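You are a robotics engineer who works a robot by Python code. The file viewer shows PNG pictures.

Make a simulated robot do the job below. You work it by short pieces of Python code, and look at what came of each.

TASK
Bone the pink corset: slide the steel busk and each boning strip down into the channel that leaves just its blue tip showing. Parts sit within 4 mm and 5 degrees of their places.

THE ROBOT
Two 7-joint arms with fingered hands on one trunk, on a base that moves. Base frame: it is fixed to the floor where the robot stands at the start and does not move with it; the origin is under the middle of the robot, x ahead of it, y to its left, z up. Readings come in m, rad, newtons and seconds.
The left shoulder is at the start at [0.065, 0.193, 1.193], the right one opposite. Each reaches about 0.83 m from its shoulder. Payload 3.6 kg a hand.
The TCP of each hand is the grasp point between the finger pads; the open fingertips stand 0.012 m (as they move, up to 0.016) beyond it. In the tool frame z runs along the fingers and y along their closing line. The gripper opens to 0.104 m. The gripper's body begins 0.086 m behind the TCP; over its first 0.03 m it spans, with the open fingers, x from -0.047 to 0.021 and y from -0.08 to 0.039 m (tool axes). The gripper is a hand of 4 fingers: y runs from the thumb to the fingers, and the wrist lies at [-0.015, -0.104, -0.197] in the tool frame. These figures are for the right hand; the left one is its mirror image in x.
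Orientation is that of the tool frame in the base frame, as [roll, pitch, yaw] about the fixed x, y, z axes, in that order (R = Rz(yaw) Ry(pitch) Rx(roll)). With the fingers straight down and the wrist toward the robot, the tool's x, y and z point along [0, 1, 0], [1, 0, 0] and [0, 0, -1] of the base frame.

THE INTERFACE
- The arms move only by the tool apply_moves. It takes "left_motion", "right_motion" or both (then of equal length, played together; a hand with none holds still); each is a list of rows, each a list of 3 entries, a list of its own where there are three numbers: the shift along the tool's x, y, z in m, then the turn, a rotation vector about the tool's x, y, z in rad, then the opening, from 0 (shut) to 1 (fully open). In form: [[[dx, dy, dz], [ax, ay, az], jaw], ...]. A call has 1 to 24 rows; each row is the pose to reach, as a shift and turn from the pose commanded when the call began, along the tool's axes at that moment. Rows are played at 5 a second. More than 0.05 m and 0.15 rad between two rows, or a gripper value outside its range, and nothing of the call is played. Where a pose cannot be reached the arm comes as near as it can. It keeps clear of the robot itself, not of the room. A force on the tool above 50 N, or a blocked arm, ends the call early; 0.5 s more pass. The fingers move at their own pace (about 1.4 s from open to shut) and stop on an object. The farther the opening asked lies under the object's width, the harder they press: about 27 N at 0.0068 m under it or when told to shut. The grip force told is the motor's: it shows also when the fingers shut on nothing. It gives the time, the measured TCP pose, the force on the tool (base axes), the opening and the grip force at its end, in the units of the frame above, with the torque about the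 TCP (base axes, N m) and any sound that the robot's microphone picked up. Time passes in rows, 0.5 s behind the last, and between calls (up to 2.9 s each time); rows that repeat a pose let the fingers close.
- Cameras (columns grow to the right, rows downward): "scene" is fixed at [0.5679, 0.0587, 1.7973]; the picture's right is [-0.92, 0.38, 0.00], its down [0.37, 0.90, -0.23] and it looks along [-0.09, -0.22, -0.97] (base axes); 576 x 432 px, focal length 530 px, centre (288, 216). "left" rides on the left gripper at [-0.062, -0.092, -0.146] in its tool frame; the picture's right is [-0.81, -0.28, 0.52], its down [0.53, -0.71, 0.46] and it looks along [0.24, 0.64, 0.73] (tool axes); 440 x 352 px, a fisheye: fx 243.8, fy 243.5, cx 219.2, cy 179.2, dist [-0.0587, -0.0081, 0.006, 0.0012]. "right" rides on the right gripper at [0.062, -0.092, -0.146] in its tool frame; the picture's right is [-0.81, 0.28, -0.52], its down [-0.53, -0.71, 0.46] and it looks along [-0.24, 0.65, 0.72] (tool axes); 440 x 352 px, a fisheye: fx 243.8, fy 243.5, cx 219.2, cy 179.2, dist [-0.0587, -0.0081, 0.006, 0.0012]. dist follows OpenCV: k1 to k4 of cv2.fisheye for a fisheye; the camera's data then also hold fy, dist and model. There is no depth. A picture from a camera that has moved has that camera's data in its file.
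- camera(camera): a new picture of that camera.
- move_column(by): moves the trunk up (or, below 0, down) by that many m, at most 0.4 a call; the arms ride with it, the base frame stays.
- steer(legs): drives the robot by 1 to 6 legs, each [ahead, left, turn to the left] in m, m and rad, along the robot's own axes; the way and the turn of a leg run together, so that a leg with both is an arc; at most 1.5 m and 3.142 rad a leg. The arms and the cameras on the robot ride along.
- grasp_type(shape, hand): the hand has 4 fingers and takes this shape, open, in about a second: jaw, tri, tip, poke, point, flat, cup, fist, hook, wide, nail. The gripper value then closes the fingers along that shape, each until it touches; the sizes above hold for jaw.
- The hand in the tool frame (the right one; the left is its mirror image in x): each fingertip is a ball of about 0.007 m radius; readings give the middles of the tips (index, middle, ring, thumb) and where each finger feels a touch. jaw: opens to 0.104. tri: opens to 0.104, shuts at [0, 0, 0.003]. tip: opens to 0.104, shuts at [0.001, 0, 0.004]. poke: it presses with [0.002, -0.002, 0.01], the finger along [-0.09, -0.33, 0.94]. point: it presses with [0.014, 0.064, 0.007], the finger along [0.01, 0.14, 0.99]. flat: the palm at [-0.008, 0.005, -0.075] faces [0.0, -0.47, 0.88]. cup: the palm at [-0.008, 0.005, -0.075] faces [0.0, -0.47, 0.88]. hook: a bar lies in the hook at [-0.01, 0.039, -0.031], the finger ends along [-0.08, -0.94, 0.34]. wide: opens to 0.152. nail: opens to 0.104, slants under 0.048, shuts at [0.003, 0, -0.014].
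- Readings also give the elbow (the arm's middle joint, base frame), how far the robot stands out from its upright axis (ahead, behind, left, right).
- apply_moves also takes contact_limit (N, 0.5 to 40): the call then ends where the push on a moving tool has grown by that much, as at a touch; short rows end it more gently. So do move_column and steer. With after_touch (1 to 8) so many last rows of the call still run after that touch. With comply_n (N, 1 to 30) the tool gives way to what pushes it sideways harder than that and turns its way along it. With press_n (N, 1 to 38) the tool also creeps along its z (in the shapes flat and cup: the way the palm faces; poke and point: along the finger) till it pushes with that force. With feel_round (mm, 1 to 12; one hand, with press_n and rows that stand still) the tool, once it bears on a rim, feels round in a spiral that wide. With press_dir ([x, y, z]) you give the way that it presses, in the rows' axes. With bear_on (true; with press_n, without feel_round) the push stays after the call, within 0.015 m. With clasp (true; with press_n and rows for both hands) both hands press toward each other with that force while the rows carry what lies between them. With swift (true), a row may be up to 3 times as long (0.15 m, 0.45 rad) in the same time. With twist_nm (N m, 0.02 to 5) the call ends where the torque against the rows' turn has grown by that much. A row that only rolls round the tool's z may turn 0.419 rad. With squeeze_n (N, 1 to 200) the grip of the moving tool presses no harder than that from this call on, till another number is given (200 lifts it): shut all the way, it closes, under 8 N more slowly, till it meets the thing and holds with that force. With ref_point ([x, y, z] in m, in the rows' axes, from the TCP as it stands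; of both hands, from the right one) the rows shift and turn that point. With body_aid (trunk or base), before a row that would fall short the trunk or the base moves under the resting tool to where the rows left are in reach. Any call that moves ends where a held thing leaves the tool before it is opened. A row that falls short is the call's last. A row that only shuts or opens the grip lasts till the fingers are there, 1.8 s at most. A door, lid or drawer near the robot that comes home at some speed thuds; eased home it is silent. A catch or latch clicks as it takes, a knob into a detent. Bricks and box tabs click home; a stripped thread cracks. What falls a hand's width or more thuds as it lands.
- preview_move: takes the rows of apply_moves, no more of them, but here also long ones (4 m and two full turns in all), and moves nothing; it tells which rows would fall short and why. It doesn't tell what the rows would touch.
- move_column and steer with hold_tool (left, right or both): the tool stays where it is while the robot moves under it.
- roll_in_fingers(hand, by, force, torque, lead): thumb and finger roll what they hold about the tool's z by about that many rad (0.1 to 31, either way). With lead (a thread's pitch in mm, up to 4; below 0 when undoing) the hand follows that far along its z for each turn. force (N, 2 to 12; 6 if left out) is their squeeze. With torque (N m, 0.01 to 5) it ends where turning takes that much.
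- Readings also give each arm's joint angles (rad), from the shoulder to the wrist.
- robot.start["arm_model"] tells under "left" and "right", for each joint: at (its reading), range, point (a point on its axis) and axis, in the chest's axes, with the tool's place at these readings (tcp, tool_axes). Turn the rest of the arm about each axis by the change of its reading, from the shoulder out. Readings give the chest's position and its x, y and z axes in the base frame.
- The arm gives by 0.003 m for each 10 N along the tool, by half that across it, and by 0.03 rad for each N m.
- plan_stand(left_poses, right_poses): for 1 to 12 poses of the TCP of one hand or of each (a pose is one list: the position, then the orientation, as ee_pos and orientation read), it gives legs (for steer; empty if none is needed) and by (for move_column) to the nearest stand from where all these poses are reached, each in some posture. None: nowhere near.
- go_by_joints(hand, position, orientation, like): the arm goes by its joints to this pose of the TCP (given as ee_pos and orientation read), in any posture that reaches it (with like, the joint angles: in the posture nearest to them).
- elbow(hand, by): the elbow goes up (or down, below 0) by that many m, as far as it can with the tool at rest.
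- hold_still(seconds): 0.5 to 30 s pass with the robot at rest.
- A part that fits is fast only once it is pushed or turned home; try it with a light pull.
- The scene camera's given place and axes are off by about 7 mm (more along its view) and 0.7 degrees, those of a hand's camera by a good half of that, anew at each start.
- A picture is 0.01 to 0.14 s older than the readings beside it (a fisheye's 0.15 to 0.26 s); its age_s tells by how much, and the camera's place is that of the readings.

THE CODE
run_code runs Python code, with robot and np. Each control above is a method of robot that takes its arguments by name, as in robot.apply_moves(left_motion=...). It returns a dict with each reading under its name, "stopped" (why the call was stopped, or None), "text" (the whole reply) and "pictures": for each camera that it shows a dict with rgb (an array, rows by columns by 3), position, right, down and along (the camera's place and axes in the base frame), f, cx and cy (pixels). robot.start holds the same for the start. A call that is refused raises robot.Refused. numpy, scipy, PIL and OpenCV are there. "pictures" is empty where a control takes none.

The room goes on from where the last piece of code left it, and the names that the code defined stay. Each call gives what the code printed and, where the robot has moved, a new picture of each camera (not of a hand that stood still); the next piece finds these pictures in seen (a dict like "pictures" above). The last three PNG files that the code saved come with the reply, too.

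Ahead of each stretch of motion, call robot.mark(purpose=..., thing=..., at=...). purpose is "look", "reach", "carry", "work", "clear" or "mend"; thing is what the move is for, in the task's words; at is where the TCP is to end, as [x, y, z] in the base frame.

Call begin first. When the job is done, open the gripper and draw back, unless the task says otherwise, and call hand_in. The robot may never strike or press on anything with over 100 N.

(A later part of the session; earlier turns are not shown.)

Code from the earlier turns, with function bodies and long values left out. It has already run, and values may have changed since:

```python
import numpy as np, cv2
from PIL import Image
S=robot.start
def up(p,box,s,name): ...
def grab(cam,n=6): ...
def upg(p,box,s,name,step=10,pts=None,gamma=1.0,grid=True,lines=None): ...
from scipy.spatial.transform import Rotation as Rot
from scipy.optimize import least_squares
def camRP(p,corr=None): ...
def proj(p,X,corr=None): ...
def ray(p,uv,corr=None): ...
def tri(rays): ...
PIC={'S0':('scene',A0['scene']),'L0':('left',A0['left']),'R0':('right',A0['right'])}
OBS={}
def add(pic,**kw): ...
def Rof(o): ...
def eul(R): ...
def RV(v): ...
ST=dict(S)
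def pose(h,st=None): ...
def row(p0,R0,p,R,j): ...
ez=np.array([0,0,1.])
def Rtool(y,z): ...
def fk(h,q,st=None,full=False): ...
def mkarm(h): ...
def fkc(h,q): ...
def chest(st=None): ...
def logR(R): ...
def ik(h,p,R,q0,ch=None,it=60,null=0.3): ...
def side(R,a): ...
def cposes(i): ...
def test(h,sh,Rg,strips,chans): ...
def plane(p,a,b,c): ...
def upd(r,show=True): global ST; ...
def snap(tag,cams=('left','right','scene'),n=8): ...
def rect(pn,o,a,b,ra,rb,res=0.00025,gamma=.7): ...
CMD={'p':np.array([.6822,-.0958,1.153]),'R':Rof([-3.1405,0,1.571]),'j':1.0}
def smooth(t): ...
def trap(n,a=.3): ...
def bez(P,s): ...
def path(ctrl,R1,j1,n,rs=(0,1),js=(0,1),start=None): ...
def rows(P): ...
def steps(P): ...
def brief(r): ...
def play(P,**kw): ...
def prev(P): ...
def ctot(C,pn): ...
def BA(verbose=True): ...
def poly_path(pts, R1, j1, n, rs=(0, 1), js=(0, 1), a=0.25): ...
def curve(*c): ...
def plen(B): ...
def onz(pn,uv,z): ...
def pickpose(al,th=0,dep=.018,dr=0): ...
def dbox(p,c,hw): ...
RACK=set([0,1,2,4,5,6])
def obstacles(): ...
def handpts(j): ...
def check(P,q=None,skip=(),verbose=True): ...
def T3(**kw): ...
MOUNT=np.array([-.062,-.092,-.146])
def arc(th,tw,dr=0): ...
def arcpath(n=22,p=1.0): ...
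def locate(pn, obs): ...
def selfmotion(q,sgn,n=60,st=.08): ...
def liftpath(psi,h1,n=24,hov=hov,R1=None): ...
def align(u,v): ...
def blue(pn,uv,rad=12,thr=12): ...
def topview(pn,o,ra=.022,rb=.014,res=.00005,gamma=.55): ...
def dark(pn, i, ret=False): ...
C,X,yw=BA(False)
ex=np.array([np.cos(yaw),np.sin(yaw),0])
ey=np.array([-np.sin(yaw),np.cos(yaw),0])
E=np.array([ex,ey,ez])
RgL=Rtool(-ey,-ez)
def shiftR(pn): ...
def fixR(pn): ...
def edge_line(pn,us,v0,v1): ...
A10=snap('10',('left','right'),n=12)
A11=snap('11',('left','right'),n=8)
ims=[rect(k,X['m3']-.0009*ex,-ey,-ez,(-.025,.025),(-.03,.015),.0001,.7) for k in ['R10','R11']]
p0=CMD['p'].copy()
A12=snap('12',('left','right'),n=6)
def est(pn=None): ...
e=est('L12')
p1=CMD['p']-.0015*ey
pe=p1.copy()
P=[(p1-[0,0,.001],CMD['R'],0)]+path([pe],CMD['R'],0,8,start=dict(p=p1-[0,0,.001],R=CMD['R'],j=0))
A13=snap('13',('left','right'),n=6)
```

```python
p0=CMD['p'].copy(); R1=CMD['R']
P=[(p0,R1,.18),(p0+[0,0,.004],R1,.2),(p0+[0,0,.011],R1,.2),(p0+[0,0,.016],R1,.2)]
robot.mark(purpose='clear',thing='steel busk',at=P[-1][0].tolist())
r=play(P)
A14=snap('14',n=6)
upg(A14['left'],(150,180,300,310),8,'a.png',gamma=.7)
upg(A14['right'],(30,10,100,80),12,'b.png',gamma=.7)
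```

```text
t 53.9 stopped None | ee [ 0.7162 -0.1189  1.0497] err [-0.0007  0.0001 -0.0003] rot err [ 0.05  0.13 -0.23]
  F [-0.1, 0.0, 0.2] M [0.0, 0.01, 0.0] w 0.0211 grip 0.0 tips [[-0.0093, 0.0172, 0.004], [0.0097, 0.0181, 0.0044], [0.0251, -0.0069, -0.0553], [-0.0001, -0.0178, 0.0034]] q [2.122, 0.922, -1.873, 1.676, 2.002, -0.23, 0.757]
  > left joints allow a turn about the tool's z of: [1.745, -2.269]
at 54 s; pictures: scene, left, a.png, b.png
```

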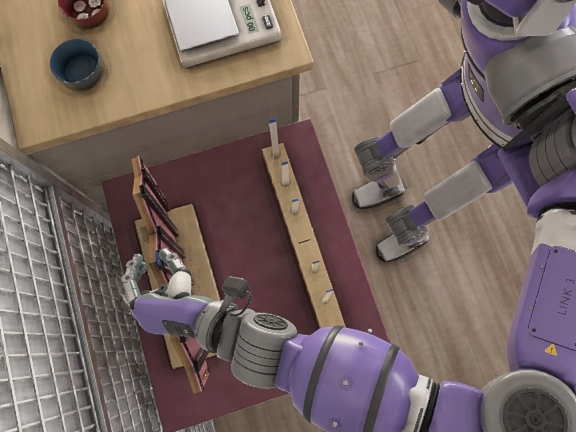

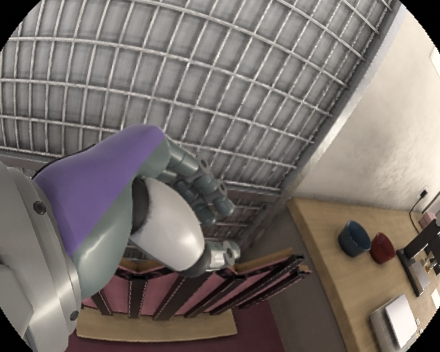

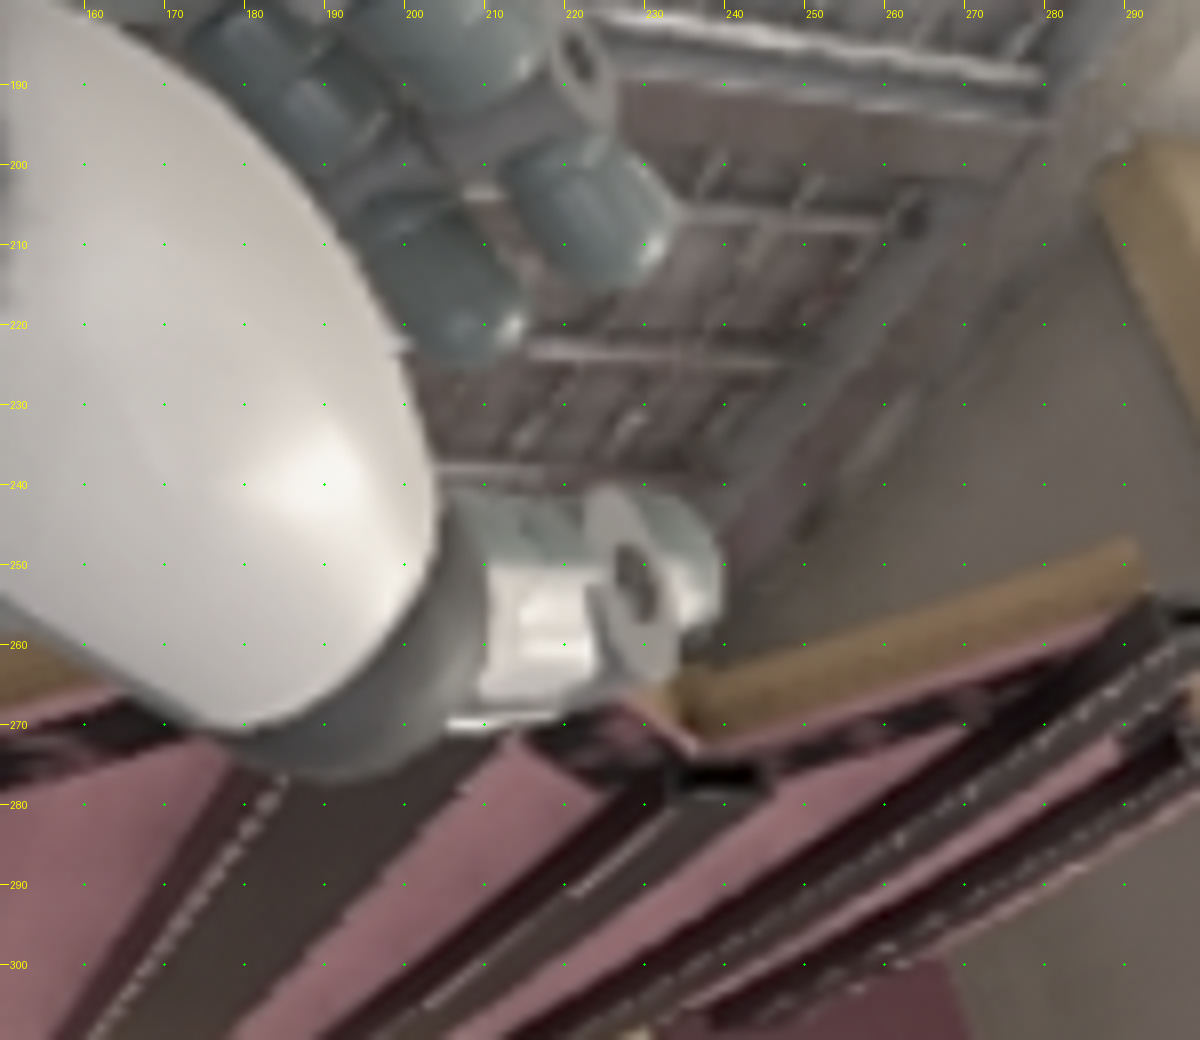

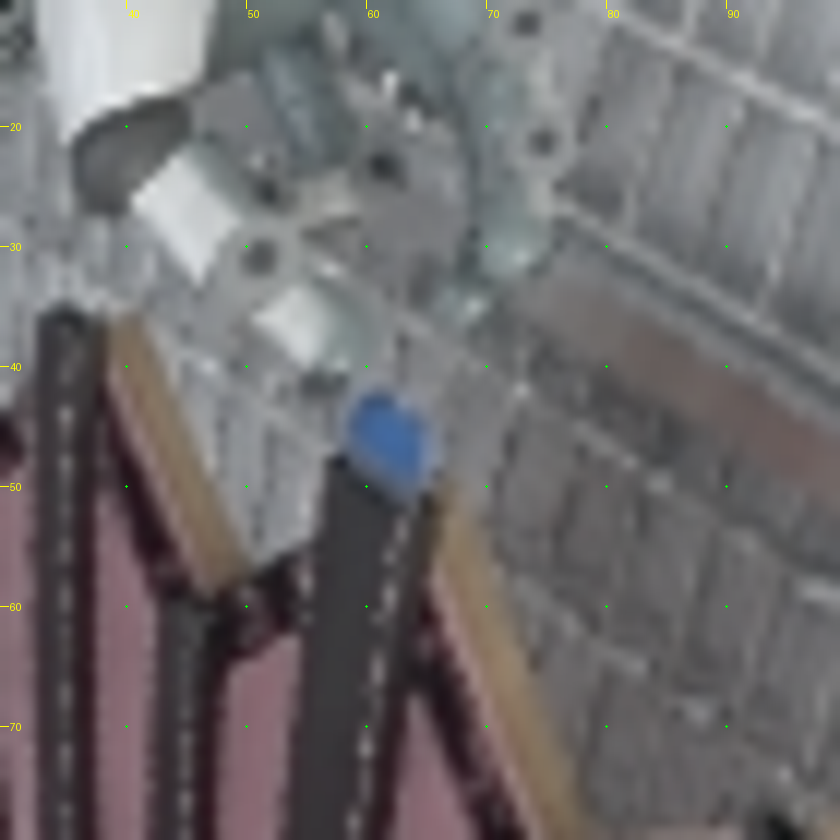

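```python
print(fixR('R14')); b=blue('R14',(62,46),rad=7,thr=30)
t,d=ray(A14['right'],b[0],C['R14']); s=((X['m3']-.0009*ex-t)@ex)/(d@ex); print('blue centre rel mouth',E@(t+s*d-X['m3']))
def slot(s): return X['b3']+(3-s)*(X['b0']-X['b6'])*[1,1,0]/6
TOP={s:X[f't{s}'][2]+.006 for s in range(7)}; print(TOP,[slot(s) for s in range(7)])
hv=slot(1).copy(); hv[2]=TOP[1]+.028
B=curve(CMD['p'],CMD['p']+[-.03,.01,.05],hv+[.03,-.02,.09],hv)
P=poly_path(B,RgL,.3,20,rs=(.03,.92),a=.22); prev(P); check(P)
```

```text
[-0.371  -0.0811]
blue centre rel mouth [-0.0009 -0.0032  0.0073]
{0: np.float64(0.9251006437463465), 1: np.float64(0.9603032180873811), 2: np.float64(0.8909889820527493), 3: np.float64(0.9899976267967218), 4: np.float64(0.8915229360038045), 5: np.float64(0.9255660443771554), 6: np.float64(0.9611201121716185)} [array([0.498 , 0.0729, 0.786 ]), array([0.4931, 0.0127, 0.786 ]), array([ 0.4881, -0.0474,  0.786 ]), array([ 0.4832, -0.1076,  0.786 ]), array([ 0.4783, -0.1677,  0.786 ]), array([ 0.4734, -0.2279,  0.786 ]), array([ 0.4685, -0.288 ,  0.786 ])]
(np.float64(0.01908918282764543), np.float64(0.13335833541252332)) every row is in reach
left fingertips at the last pose, as now bent (base frame): [[0.481, -0.004, 0.985], [0.499, -0.006, 0.985], [0.517, 0.018, 1.044], [0.493, 0.03, 0.986]]
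margin 0.48 err 0.0 q [ 1.42  1.25 -0.9   2.04  1.97 -1.35 -0.95] [('s1', (0.023, 19, 0)), ('corset', (0.026, 0, 9)), ('s0', (0.061, 19, 18)), ('s2', (0.093, 19, 0)), ('fence', (0.096, 0, 5))]
at 54 s; pictures: scene
```

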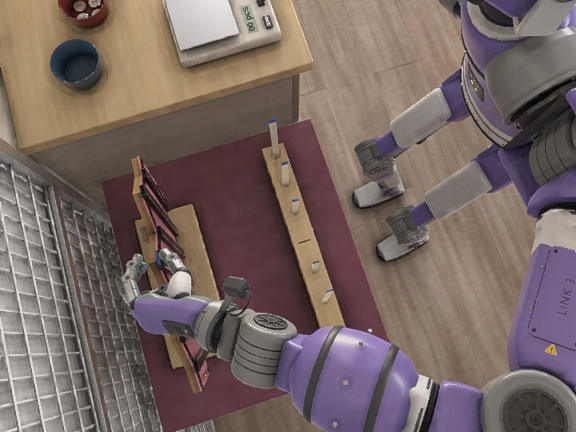

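```python
robot.mark(purpose='reach',thing='long boning strip',at=hv.tolist())
P=poly_path(B,RgL,.6,20,rs=(.03,.92),js=(.4,1),a=.22); check(P)
r=play(P)
r=upd(robot.grasp_type(shape='tip',hand='left'),False); CMD['j']=1.0; brief(r)
A15=snap('15')
print(est('L15')-CMD['p'])
upg(A15['left'],(170,120,340,352),6,'a.png',gamma=.8,pts=proj(A15['left'],np.array([X[f't{i}'] for i in range(7)]+[X[f'b{i}'] for i in range(7)]+list(CMD['p']+np.array(ST['left_fingertips'])@CMD['R'].T)),C['left']))
```

```text
margin 0.48 err 0.0 q [ 1.42  1.25 -0.9   2.04  1.97 -1.35 -0.95] [('corset', (0.026, 0, 9)), ('s1', (0.035, 19, 0)), ('s0', (0.055, 19, 18)), ('s2', (0.088, 19, 0)), ('fence', (0.096, 0, 5))]
t 58.1 stopped None | ee [0.4917 0.0117 0.9883] err [-0.0014 -0.001  -0.    ] rot err [ 0.25 -0.13  0.26]
  F [-0.1, 0.1, 0.5] M [-0.03, 0.01, 0.02] w 0.0618 grip 0.0 tips [[-0.0093, 0.038, 0.0035], [0.0082, 0.0392, 0.003], [0.0251, -0.0069, -0.0553], [0.0006, -0.0386, 0.0035]] q [1.833, 1.307, -1.393, 2.046, 2.058, -1.213, -1.007]
  > left joints allow a turn about the tool's z of: [2.618, -1.222]
t 59.0 stopped None | ee [0.4917 0.0118 0.9885] err [-0.0014 -0.0009  0.0002] rot err [ 0.25 -0.13  0.26]
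  F [0.0, -0.2, 0.6] M [0.0, 0.02, 0.02] w 0.0974 grip 0.1 tips [[-0.0001, 0.0579, 0.0022], [0.0087, -0.0027, -0.046], [0.0251, -0.0069, -0.0553], [-0.0001, -0.06, 0.0018]] q [1.833, 1.307, -1.393, 2.046, 2.058, -1.213, -1.007]
[[-0.0014 -0.0009  0.0002]
 [-0.0021 -0.0022  0.0011]
 [-0.0005  0.0002  0.0026]]
at 62 s; pictures: scene, left, a.png
```

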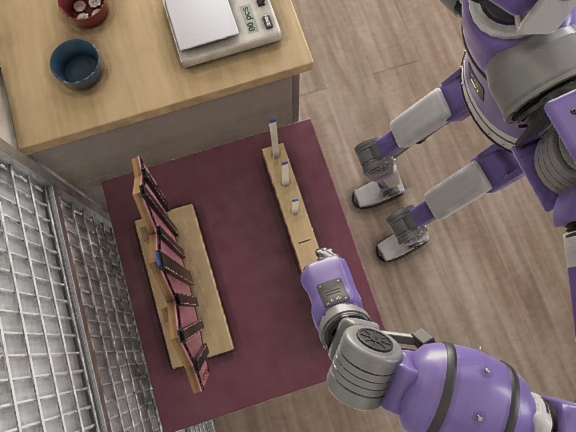

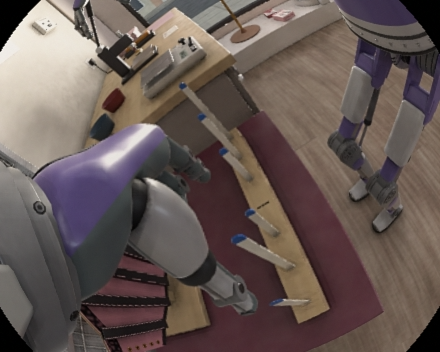

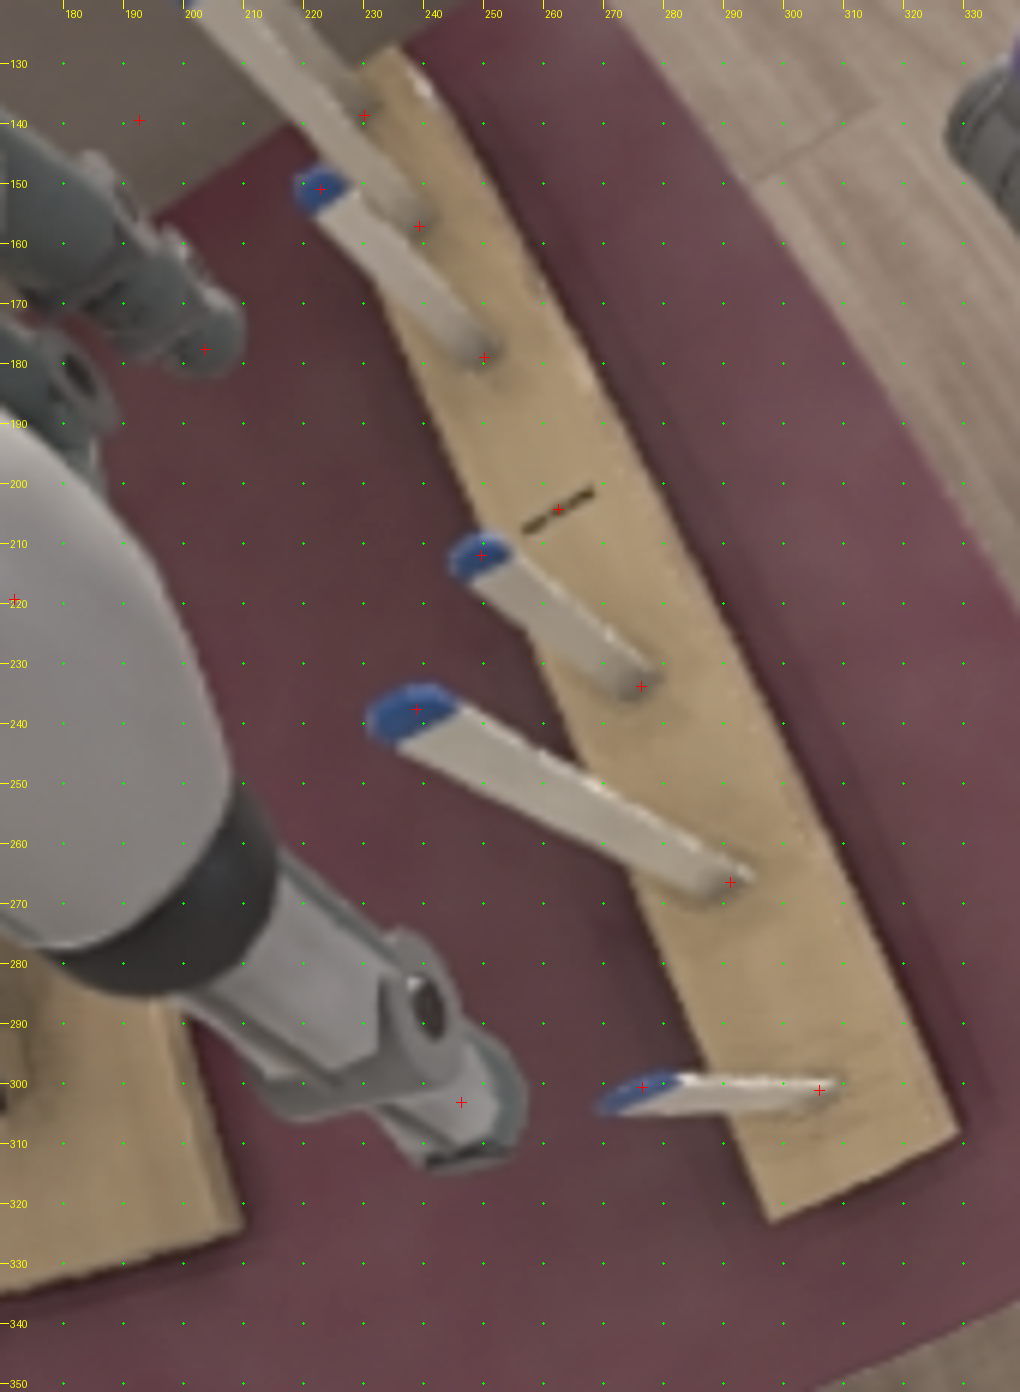

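```python
add('L15',t0=(275.7,301.5),t1=(238.2,238.2),t2=(249.3,212),t4=(222.6,151),b0=(305.7,301.5),b1=(291,267),b2=(276,234),b3=(262.5,204.4),b4=(250,179),rNL=(329.5,308),rFL=(297.7,323.3),rNR=(235,126.7),TNL=(383,312))
add('S4',TNL=(394,357))
del OBS['TNL']
C,X,yw=BA(False); print(np.degrees(yw),C['left'],C['L15'])
for k in ['t0','t1','t2','b0','b1','b3','rNL','rFL']: print(k,X[k],{q:np.round(proj(PIC[q][1],X[k],ctot(C,q))[0]-uv,1).tolist() for q,uv in OBS[k].items()})
def mount():
    Ts=[];Rs=[]
    for pn,(c,p) in PIC.items():
        if c!='left': continue
        st=p.get('st',S); pt,Rt=pose('left',st); R_,t_=camRP(p); Ts.append(Rt.T@(t_-pt)); Rs.append(Rt.T@R_)
    return np.mean(Ts,0),Rot.from_matrix(np.array(Rs)).mean().as_matrix(),np.std(Ts,0)
tm,Rm,sd=mount(); print(tm,sd)
TM=tm+Rm@C['left'][:3]; RM=Rm@RV(C['left'][3:])
def toolpose(pn):
    R_,t_=camRP(PIC[pn][1],ctot(C,pn)); Rt=R_@RM.T; return t_-Rt@TM,Rt
def toolcam():
    p=dict(PIC['L0'][1]); p.update(position=TM,right=RM[:,0],down=RM[:,1],along=RM[:,2]); return p
TC=toolcam()
for pn in ['L2','L5','L9','L15']:
    print(pn,proj(TC,np.array(PIC[pn][1]['st']['left_fingertips'])).round(1).tolist())
pt,Rt=toolpose('L15'); print('true-CMD',pt-CMD['p'],np.degrees(logR(Rt@CMD['R'].T)),'tip in tool',Rt.T@(X['t1']-pt),'slot in tool',Rt.T@(slot(1)-pt))
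```

```text
-4.507082993210828 [ 0.0011 -0.0047  0.0005 -0.0051 -0.0059  0.005 ] [ 0.0003 -0.      0.0004  0.     -0.0001  0.0005]
t0 [0.4981 0.0701 0.9198] {'S0': [-0.3, 0.2], 'R0': [-0.3, -0.3], 'L0': [0.1, -0.1], 'L15': [0.2, -0.2]}
t1 [0.493  0.0089 0.9547] {'S0': [-0.0, -0.2], 'R0': [-0.2, -0.0], 'L0': [-0.3, -0.3], 'L15': [0.1, -0.1]}
t2 [ 0.488  -0.0493  0.8856] {'S0': [-0.1, 0.1], 'R0': [-0.2, -0.3], 'L0': [-0.3, -0.2], 'L2': [0.0, -0.6], 'L15': [0.1, 0.1]}
b0 [0.498  0.0725 0.7863] {'S0': [0.2, 0.7], 'R0': [0.1, -0.3], 'L0': [0.2, -0.3], 'L15': [0.3, -0.0]}
b1 [0.493  0.0127 0.7862] {'S0': [0.2, -0.1], 'R0': [0.1, -0.1], 'L0': [-0.1, 0.5], 'L2': [-1.7, 0.4], 'L15': [0.1, -0.2]}
b3 [ 0.4833 -0.1075  0.7863] {'S0': [-0.2, -0.2], 'R0': [0.7, -0.2], 'L0': [0.0, -0.1], 'L2': [0.5, -0.9], 'L15': [-0.1, 0.1]}
rNL [0.4766 0.0991 0.7866] {'S0': [0.4, -0.0], 'R0': [-0.4, 0.7], 'L0': [0.2, 0.4], 'L15': [-2.7, 0.4]}
rFL [0.5223 0.0969 0.7898] {'S4': [0.0, 0.1], 'L15': [-0.0, -0.1]}
[-0.0629 -0.0922 -0.1465] [0.0013 0.0008 0.0011]
L2 [[216.8, 187.3], [204.3, 212.6], [143.4, 231.2], [230.3, 256.7]]
L5 [[221.0, 197.0], [204.5, 208.9], [142.9, 229.9], [231.3, 264.1]]
L9 [[228.8, 219.8], [210.7, 230.8], [129.1, 220.2], [224.2, 238.3]]
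L15 [[202.5, 176.6], [169.8, 217.8], [142.3, 230.3], [245.1, 302.9]]
true-CMD [-0.0003 -0.0005  0.0017] [ 0.2246 -0.0526  0.0729] tip in tool [0.0005 0.0035 0.0353] slot in tool [0.0003 0.0002 0.2037]
at 62 s; pictures: none, as the robot has not moved
```

```python
g=slot(1).copy(); g[2]=.9487; g+=[.0003,.0003,0]
robot.mark(purpose='reach',thing='long boning strip',at=g.tolist())
P=path([g],RgL,.22,7); check(P)
P+=[(g,RgL,0.0)]
r=play(P,squeeze_n=6)
A16=snap('16',('left',))
upg(A16['left'],(190,190,310,290),10,'a.png',gamma=.8)
```

```text
margin 0.48 err 0.0 q [ 1.63  1.29 -1.29  2.02  1.99 -1.17 -1.06] [('s1', (0.007, 6, 0)), ('s0', (0.033, 4, 18)), ('s2', (0.059, 6, 0)), ('s4', (0.141, 0, 1)), ('rack', (0.151, 6, 0))]
t 65.2 stopped None | ee [0.4917 0.0128 0.9477] err [-0.0018 -0.0002 -0.001 ] rot err [ 0.25 -0.13  0.26]
  F [0.2, 0.1, -0.7] M [0.01, -0.03, 0.0] w 0.0001 grip 6.3 tips [[-0.001, 0.004, 0.0036], [0.0096, -0.0043, -0.0487], [0.0247, -0.0071, -0.0573], [0.0001, -0.0095, 0.0035]] q [1.796, 1.3, -1.485, 2.026, 2.018, -1.121, -1.073]
  > left_touch: [[-0.0021, -0.0008, 0.0038], -, -, [-0.0008, -0.0033, 0.0029]]
  > left joints allow a turn about the tool's z of: [2.618, -1.222]
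at 65 s; pictures: scene, left, a.png
```

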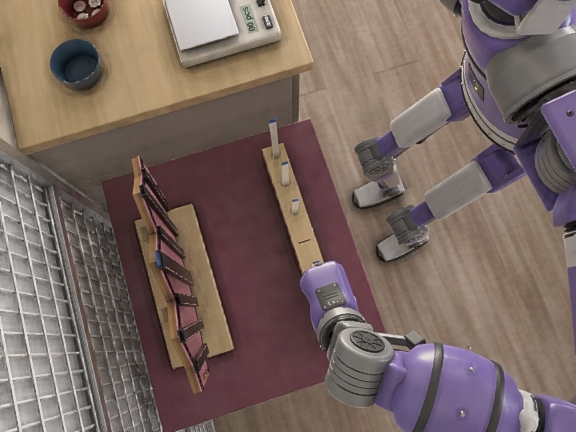

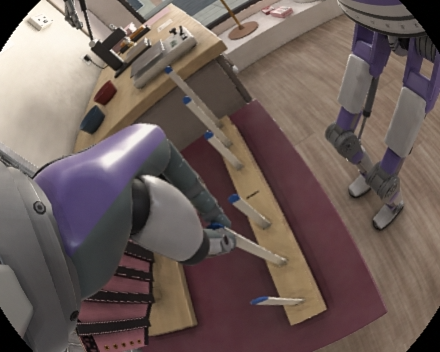

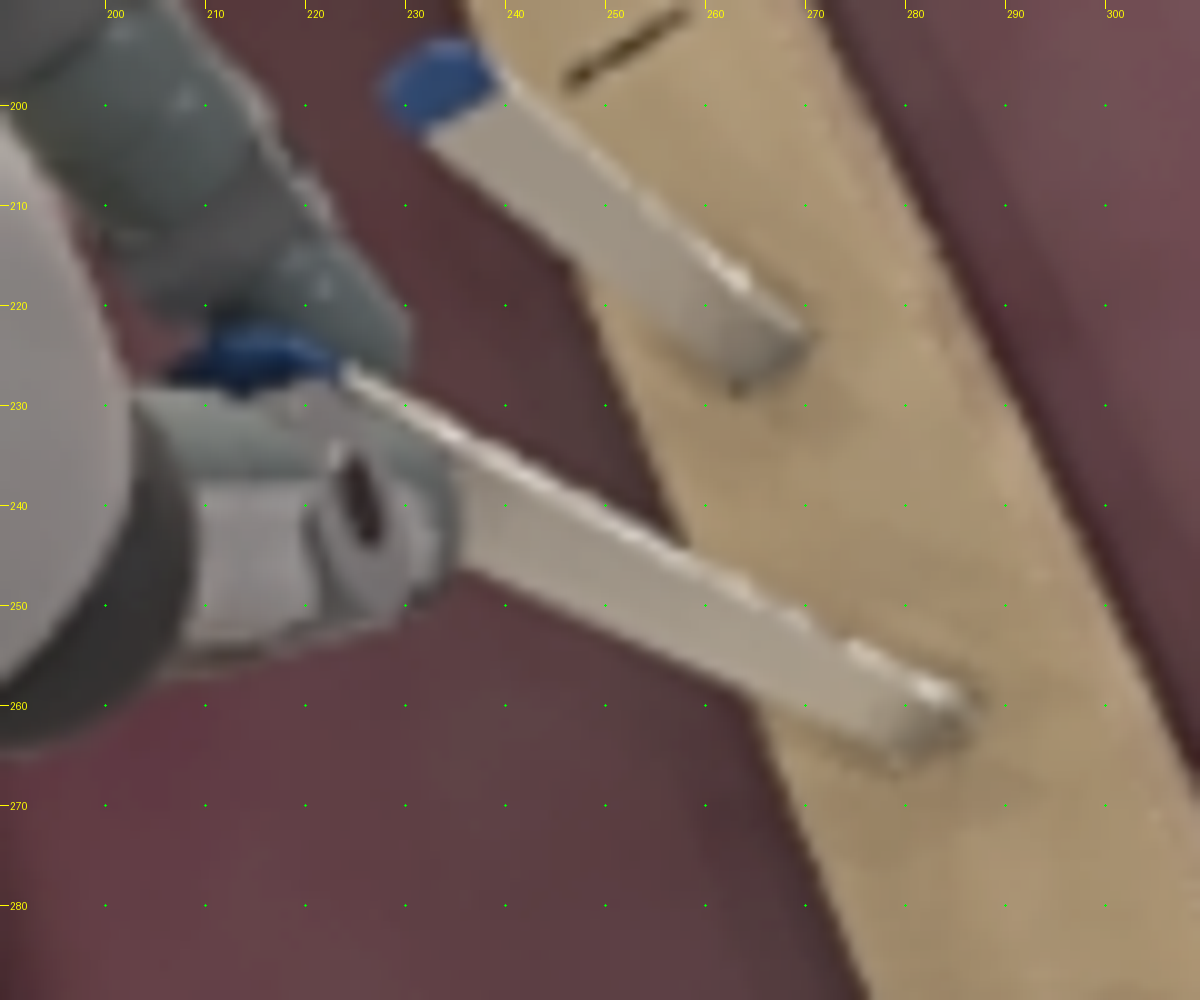

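```python
p1=CMD['p']+[0,0,.055]
robot.mark(purpose='carry',thing='long boning strip',at=p1.tolist())
r=play(path([p1],RgL,0,8))
A17=snap('17',('left',))
upg(A17['left'],(190,190,330,300),9,'a.png',gamma=.8,pts=proj(TC,np.array([[0,-.002,.193]])))
```

```text
t 67.1 stopped None | ee [0.4924 0.0125 1.0018] err [-0.0011 -0.0005 -0.0019] rot err [ 0.14 -0.13  0.26]
  F [-0.6, -0.6, 0.2] M [0.03, -0.04, -0.03] w 0.0001 grip 6.3 tips [[-0.0022, 0.0032, 0.0038], [0.0091, -0.0025, -0.0581], [0.0253, -0.0058, -0.0651], [0.0001, -0.0095, 0.0035]] q [1.876, 1.309, -1.396, 2.04, 2.082, -1.239, -0.995]
  > left_touch: [[-0.0018, -0.0016, 0.0041], -, -, [-0.0007, -0.0022, 0.0033]]
  > left joints allow a turn about the tool's z of: [2.618, -1.222]
at 67 s; pictures: scene, left, a.png
```

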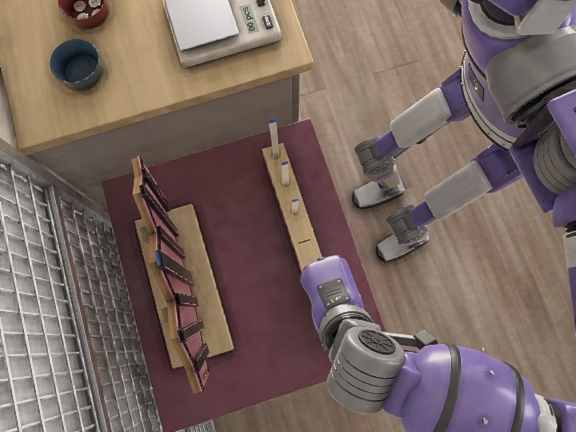

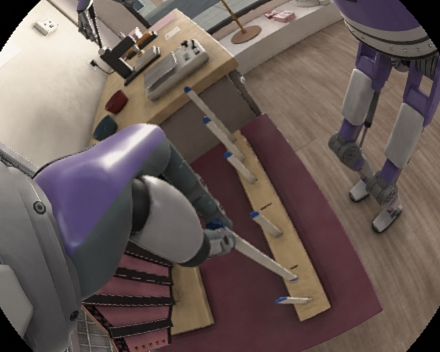

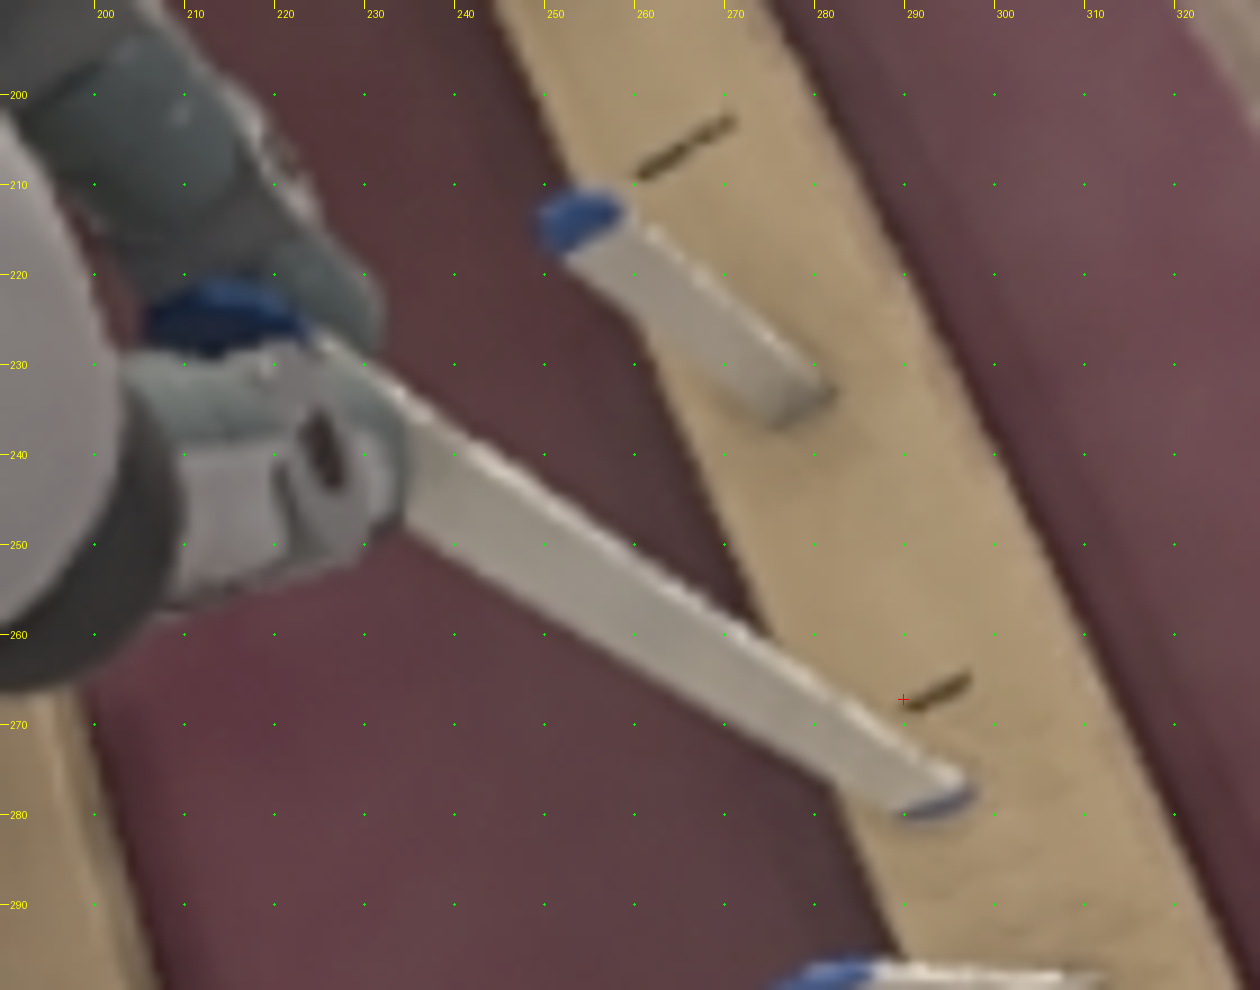

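```python
from scipy.ndimage import gaussian_filter
SW,STH,TIPL=.0115,.002,.012
def strip_frame(foot,pinch,tw):
    a=foot-pinch; a/=np.linalg.norm(a); w=np.array([1.,0,0]); w=w-a*(w@a); w/=np.linalg.norm(w); w=RV(a*tw)@w
    return np.array([w,np.cross(a,w),a]).T   # width, normal, down
def cover(poly,box,ss=8):
    H=cv2.convexHull(poly.astype(np.float32))[:,0,:]; uu,vv=np.meshgrid(box[0]-.5+(np.arange((box[2]-box[0])*ss)+.5)/ss,box[1]-.5+(np.arange((box[3]-box[1])*ss)+.5)/ss)
    c=H.mean(0); d=np.full(uu.shape,9.)
    for i in range(len(H)):
        a,b=H[i],H[(i+1)%len(H)]; n=np.array([b[1]-a[1],a[0]-b[0]],float); n/=np.linalg.norm(n)+1e-12
        if (c-a)@n<0: n=-n
        d=np.minimum(d,(uu-a[0])*n[0]+(vv-a[1])*n[1])
    return np.clip(d*ss+.5,0,1)
def down(m,sig,ss=8):
    m=gaussian_filter(m,sig*ss,mode='nearest'); return m.reshape(m.shape[0]//ss,ss,-1,ss).mean((1,3))
def fitfoot(pn,uv,pinch,dist,tw0=0,rad=7,w=SW,show=None):
    img=PIC[pn][1]['f32']; box=(int(round(uv[0]))-rad,int(round(uv[1]))-rad+1,int(round(uv[0]))+rad+1,int(round(uv[1]))+rad-1); I=img[box[1]:box[3],box[0]:box[2]]
    Y=np.stack([I@[.3,.59,.11],I[...,2]-I@[.3,.59,.11],I[...,0]-I@[.3,.59,.11]],-1)
    def geom(x):
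        t,d=ray(TC,x[:2]); b=(t-pinch)@d; s=-b+np.sqrt(b*b-((t-pinch)@(t-pinch)-dist**2)); f=t+s*d
        return f,strip_frame(f,pinch,x[2])
    def model(x):
        f,F=geom(x); ch=.0025; h=TIPL/2
        blk=lambda pts,ys:proj(TC,np.array([f+F@[a,y,b] for a,b in pts for y in ys]))
        mb=cover(blk([(-w/2,-h),(w/2,-h),(-w/2,h-ch),(w/2,h-ch),(-w/2+ch,h),(w/2-ch,h)],[-STH/2,STH/2]),box)
        mw=cover(blk([(-w/2,-h),(w/2,-h),(-w/2,-.08),(w/2,-.08)],[-STH/2,STH/2]),box); mb=mb*(1-mw); out=[]
        for k,sig in [(0,abs(x[3])),(1,abs(x[4])),(2,abs(x[4]))]:
            A=np.stack([np.ones(Y.shape[:2]),down(mw,sig),down(mb,sig)],-1).reshape(-1,3); co=np.linalg.lstsq(A,Y[...,k].ravel(),rcond=None)[0]; out.append((A@co).reshape(Y.shape[:2]))
        return np.stack(out,-1)
    s=least_squares(lambda x:(model(x)-Y).ravel(),[uv[0],uv[1]-.3,tw0,.4,.9],diff_step=None,x_scale=[1,1,.2,.5,.5],jac=lambda x:np.array([((model(x+e)-model(x-e))/(2*e.sum())).ravel() for e in np.diag([.03,.03,.005,.02,.02])]).T,loss='soft_l1',f_scale=6,max_nfev=25)
    f,F=geom(s.x)
    if show:
        M=model(s.x); Image.fromarray(np.clip(np.vstack([np.hstack([Y[...,0],M[...,0]]),np.hstack([Y[...,1],M[...,1]])*2.5+128]),0,255).astype(np.uint8)).resize((900,720),Image.NEAREST).save(show)
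    return f,F,s.x,np.std(s.fun)
PINCH=np.array([-.001,-.0022,.0036])
f,F,x,sd=fitfoot('L17',(293.3,278.8),PINCH,.1895,show='a.png'); print(f,F,x,np.degrees(x[2]),sd)
def widths(pn,pinch,F,ss):
    g=PIC[pn][1]['f32']@[.3,.59,.11]; out=[]
    for s in ss:
        tt=np.arange(-.011,.011,.0001); pr=0
        for ds in np.linspace(-.008,.008,9):
            q=proj(TC,pinch+F[:,2]*(s+ds)+tt[:,None]*[1,0,0]).astype(np.float32); pr=pr+cv2.remap(g.astype(np.float32),q[None,:,0],q[None,:,1],cv2.INTER_CUBIC)[0]
        gr=np.gradient(gaussian_filter(pr,3)); out.append((tt[gr.argmax()],tt[gr.argmin()]))
    out=np.array(out); return out[:,1]-out[:,0],out.mean(1)
print(widths('L17',PINCH,F,[.04,.055,.07,.085]))
t,d=ray(TC,(283,262)); b16=t+d*(.163-t[2])/d[2]; print(b16,widths('L16',PINCH,strip_frame(b16,PINCH,0),[.04,.05,.06]))
for tw in [-15,-10,-5,0,5,10,15]:
    o=[]
    for FF in [strip_frame(f,PINCH,np.radians(tw)),strip_frame(b16,PINCH,np.radians(tw))]:
        c=PINCH+FF[:,2]*.055; v=c-TM; n=np.cross(v,FF[:,2]); n/=np.linalg.norm(n)
        o.append((SW*abs(FF[:,0]@n)+STH*abs(FF[:,1]@n))/abs(n[0]))
    print(tw,np.round(o,4))
```

```text
[ 0.0017 -0.0209  0.1922] [[ 0.987  -0.1599  0.014 ]
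 [ 0.1605  0.9821 -0.0988]
 [ 0.002   0.0997  0.995 ]] [293.5603 278.7909   0.1606   0.4688   1.254 ] 9.203073775445365 5.549514755555978
(array([0.0125, 0.0126, 0.0125, 0.0125]), array([-0.0001, -0.    , -0.0001, -0.0003]))
[-0.0002  0.0017  0.163 ] (array([0.0129, 0.0126, 0.0128]), array([0.0001, 0.0003, 0.0004]))
-15 [0.0137 0.0144]
-10 [0.0135 0.0141]
-5 [0.0132 0.0136]
0 [0.0127 0.0131]
5 [0.0122 0.0124]
10 [0.0117 0.0117]
15 [0.011  0.0108]
at 67 s; pictures: a.png
```

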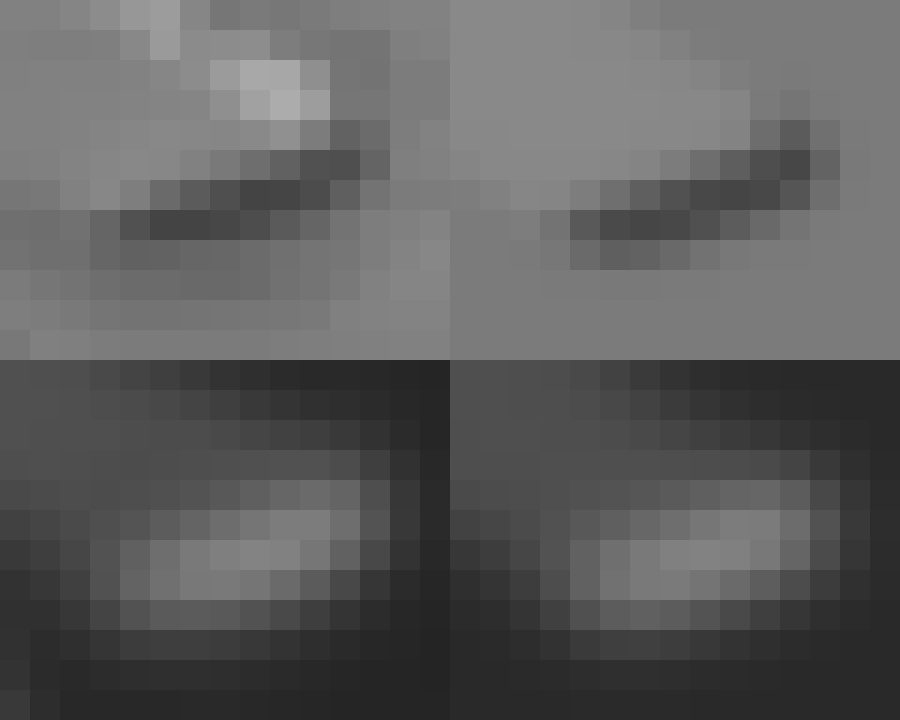

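```python
yaw=yw; ex=np.array([np.cos(yaw),np.sin(yaw),0]); ey=np.array([-np.sin(yaw),np.cos(yaw),0]); E=np.array([ex,ey,ez]); RgL=Rtool(-ey,-ez); Rc=Rtool(ex,-ez)
fan=np.array([np.arctan2((X[f'm{i}']-X[f'e{i}'])@ey,(X[f'm{i}']-X[f'e{i}'])@ez) for i in range(7)]); fan=(fan-fan[::-1])/2; print(np.degrees(fan))
U=[np.cos(a)*ez+np.sin(a)*ey for a in fan]
def over(i,f,F,h):
    Fw=np.array([np.cross(ex,-U[i]),ex,-U[i]]).T; R=Fw@F.T
    return X[f'm{i}']+U[i]*(h+TIPL/2)-R@f,R
def footcheck(P,f,F):
    O=obstacles(); best=(9,)
    for n,(p,R,j) in enumerate(P):
        W=np.array([p+R@(f-F[:,2]*s) for s in np.arange(-.006,.12,.01)])
        for k,(c,hw) in O.items():
            d=dbox(W,c,hw).min()
            if d<best[0]: best=(round(d,4),k,n)
    print('strip clearance',best)
RACK.discard(1)
F=strip_frame(f,PINCH,np.radians(8)); fH,FH=f.copy(),F.copy()
hov,R1=over(1,fH,FH,.018); hov=hov+[.0015,0,0]; print(hov)
B=curve(CMD['p'],CMD['p']+[.01,0,.15],hov-.11*ex+[0,0,.02],hov)
P=poly_path(B,R1,0,20,rs=(.06,.95)); prev(P); check(P); footcheck(P[2:],fH,FH)
robot.mark(purpose='carry',thing='long boning strip',at=hov.tolist())
r=play(P)
A18=snap('18',n=10)
def marks(pn): return proj(PIC[pn][1],np.array([X[f'm{i}'] for i in range(7)]+[X[f'e{i}'] for i in range(7)]),ctot(C,pn))
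upg(A18['left'],(240,200,410,320),9,'a.png',gamma=.6,pts=marks('L18'))
upg(A18['right'],(10,10,70,70),14,'b.png',gamma=.7)
```

```text
[ 10.5968   6.8694   2.9449   0.      -2.9449  -6.8694 -10.5968]
[0.7278 0.0167 1.2191]
(np.float64(0.02402487508043454), np.float64(0.1290075711829938)) every row is in reach
left fingertips at the last pose, as now bent (base frame): [[0.73, 0.015, 1.216], [0.717, 0.033, 1.275], [0.714, 0.05, 1.28], [0.718, 0.016, 1.216]]
margin 0.47 err 0.0 q [ 2.28  0.81 -1.28  1.48  1.3  -1.44  0.77] [('s0', (0.084, 0, 18)), ('fence', (0.095, 19, 5)), ('s2', (0.115, 0, 0)), ('corset', (0.191, 0, 21)), ('s4', (0.194, 0, 1))]
strip clearance (np.float64(0.0191), 'cor0.115', 17)
t 71.4 stopped None | ee [0.7259 0.0175 1.2184] err [-0.0019  0.0008 -0.0007] rot err [-0.08  0.14  0.1 ]
  F [-0.2, -0.1, 0.0] M [-0.03, -0.01, -0.01] w 0.0001 grip 6.3 tips [[-0.0022, 0.0032, 0.0038], [0.0091, -0.0023, -0.0581], [0.0248, -0.0044, -0.0663], [-0.0013, -0.0095, 0.0026]] q [2.375, 0.822, -1.431, 1.48, 1.374, -1.374, 0.789]
  > left_touch: [[-0.0024, -0.0005, 0.004], -, -, [-0.0018, -0.0028, 0.0029]]
  > left joints allow a turn about the tool's z of: [1.396, -1.745]
at 71 s; pictures: scene, left, a.png, b.png
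```

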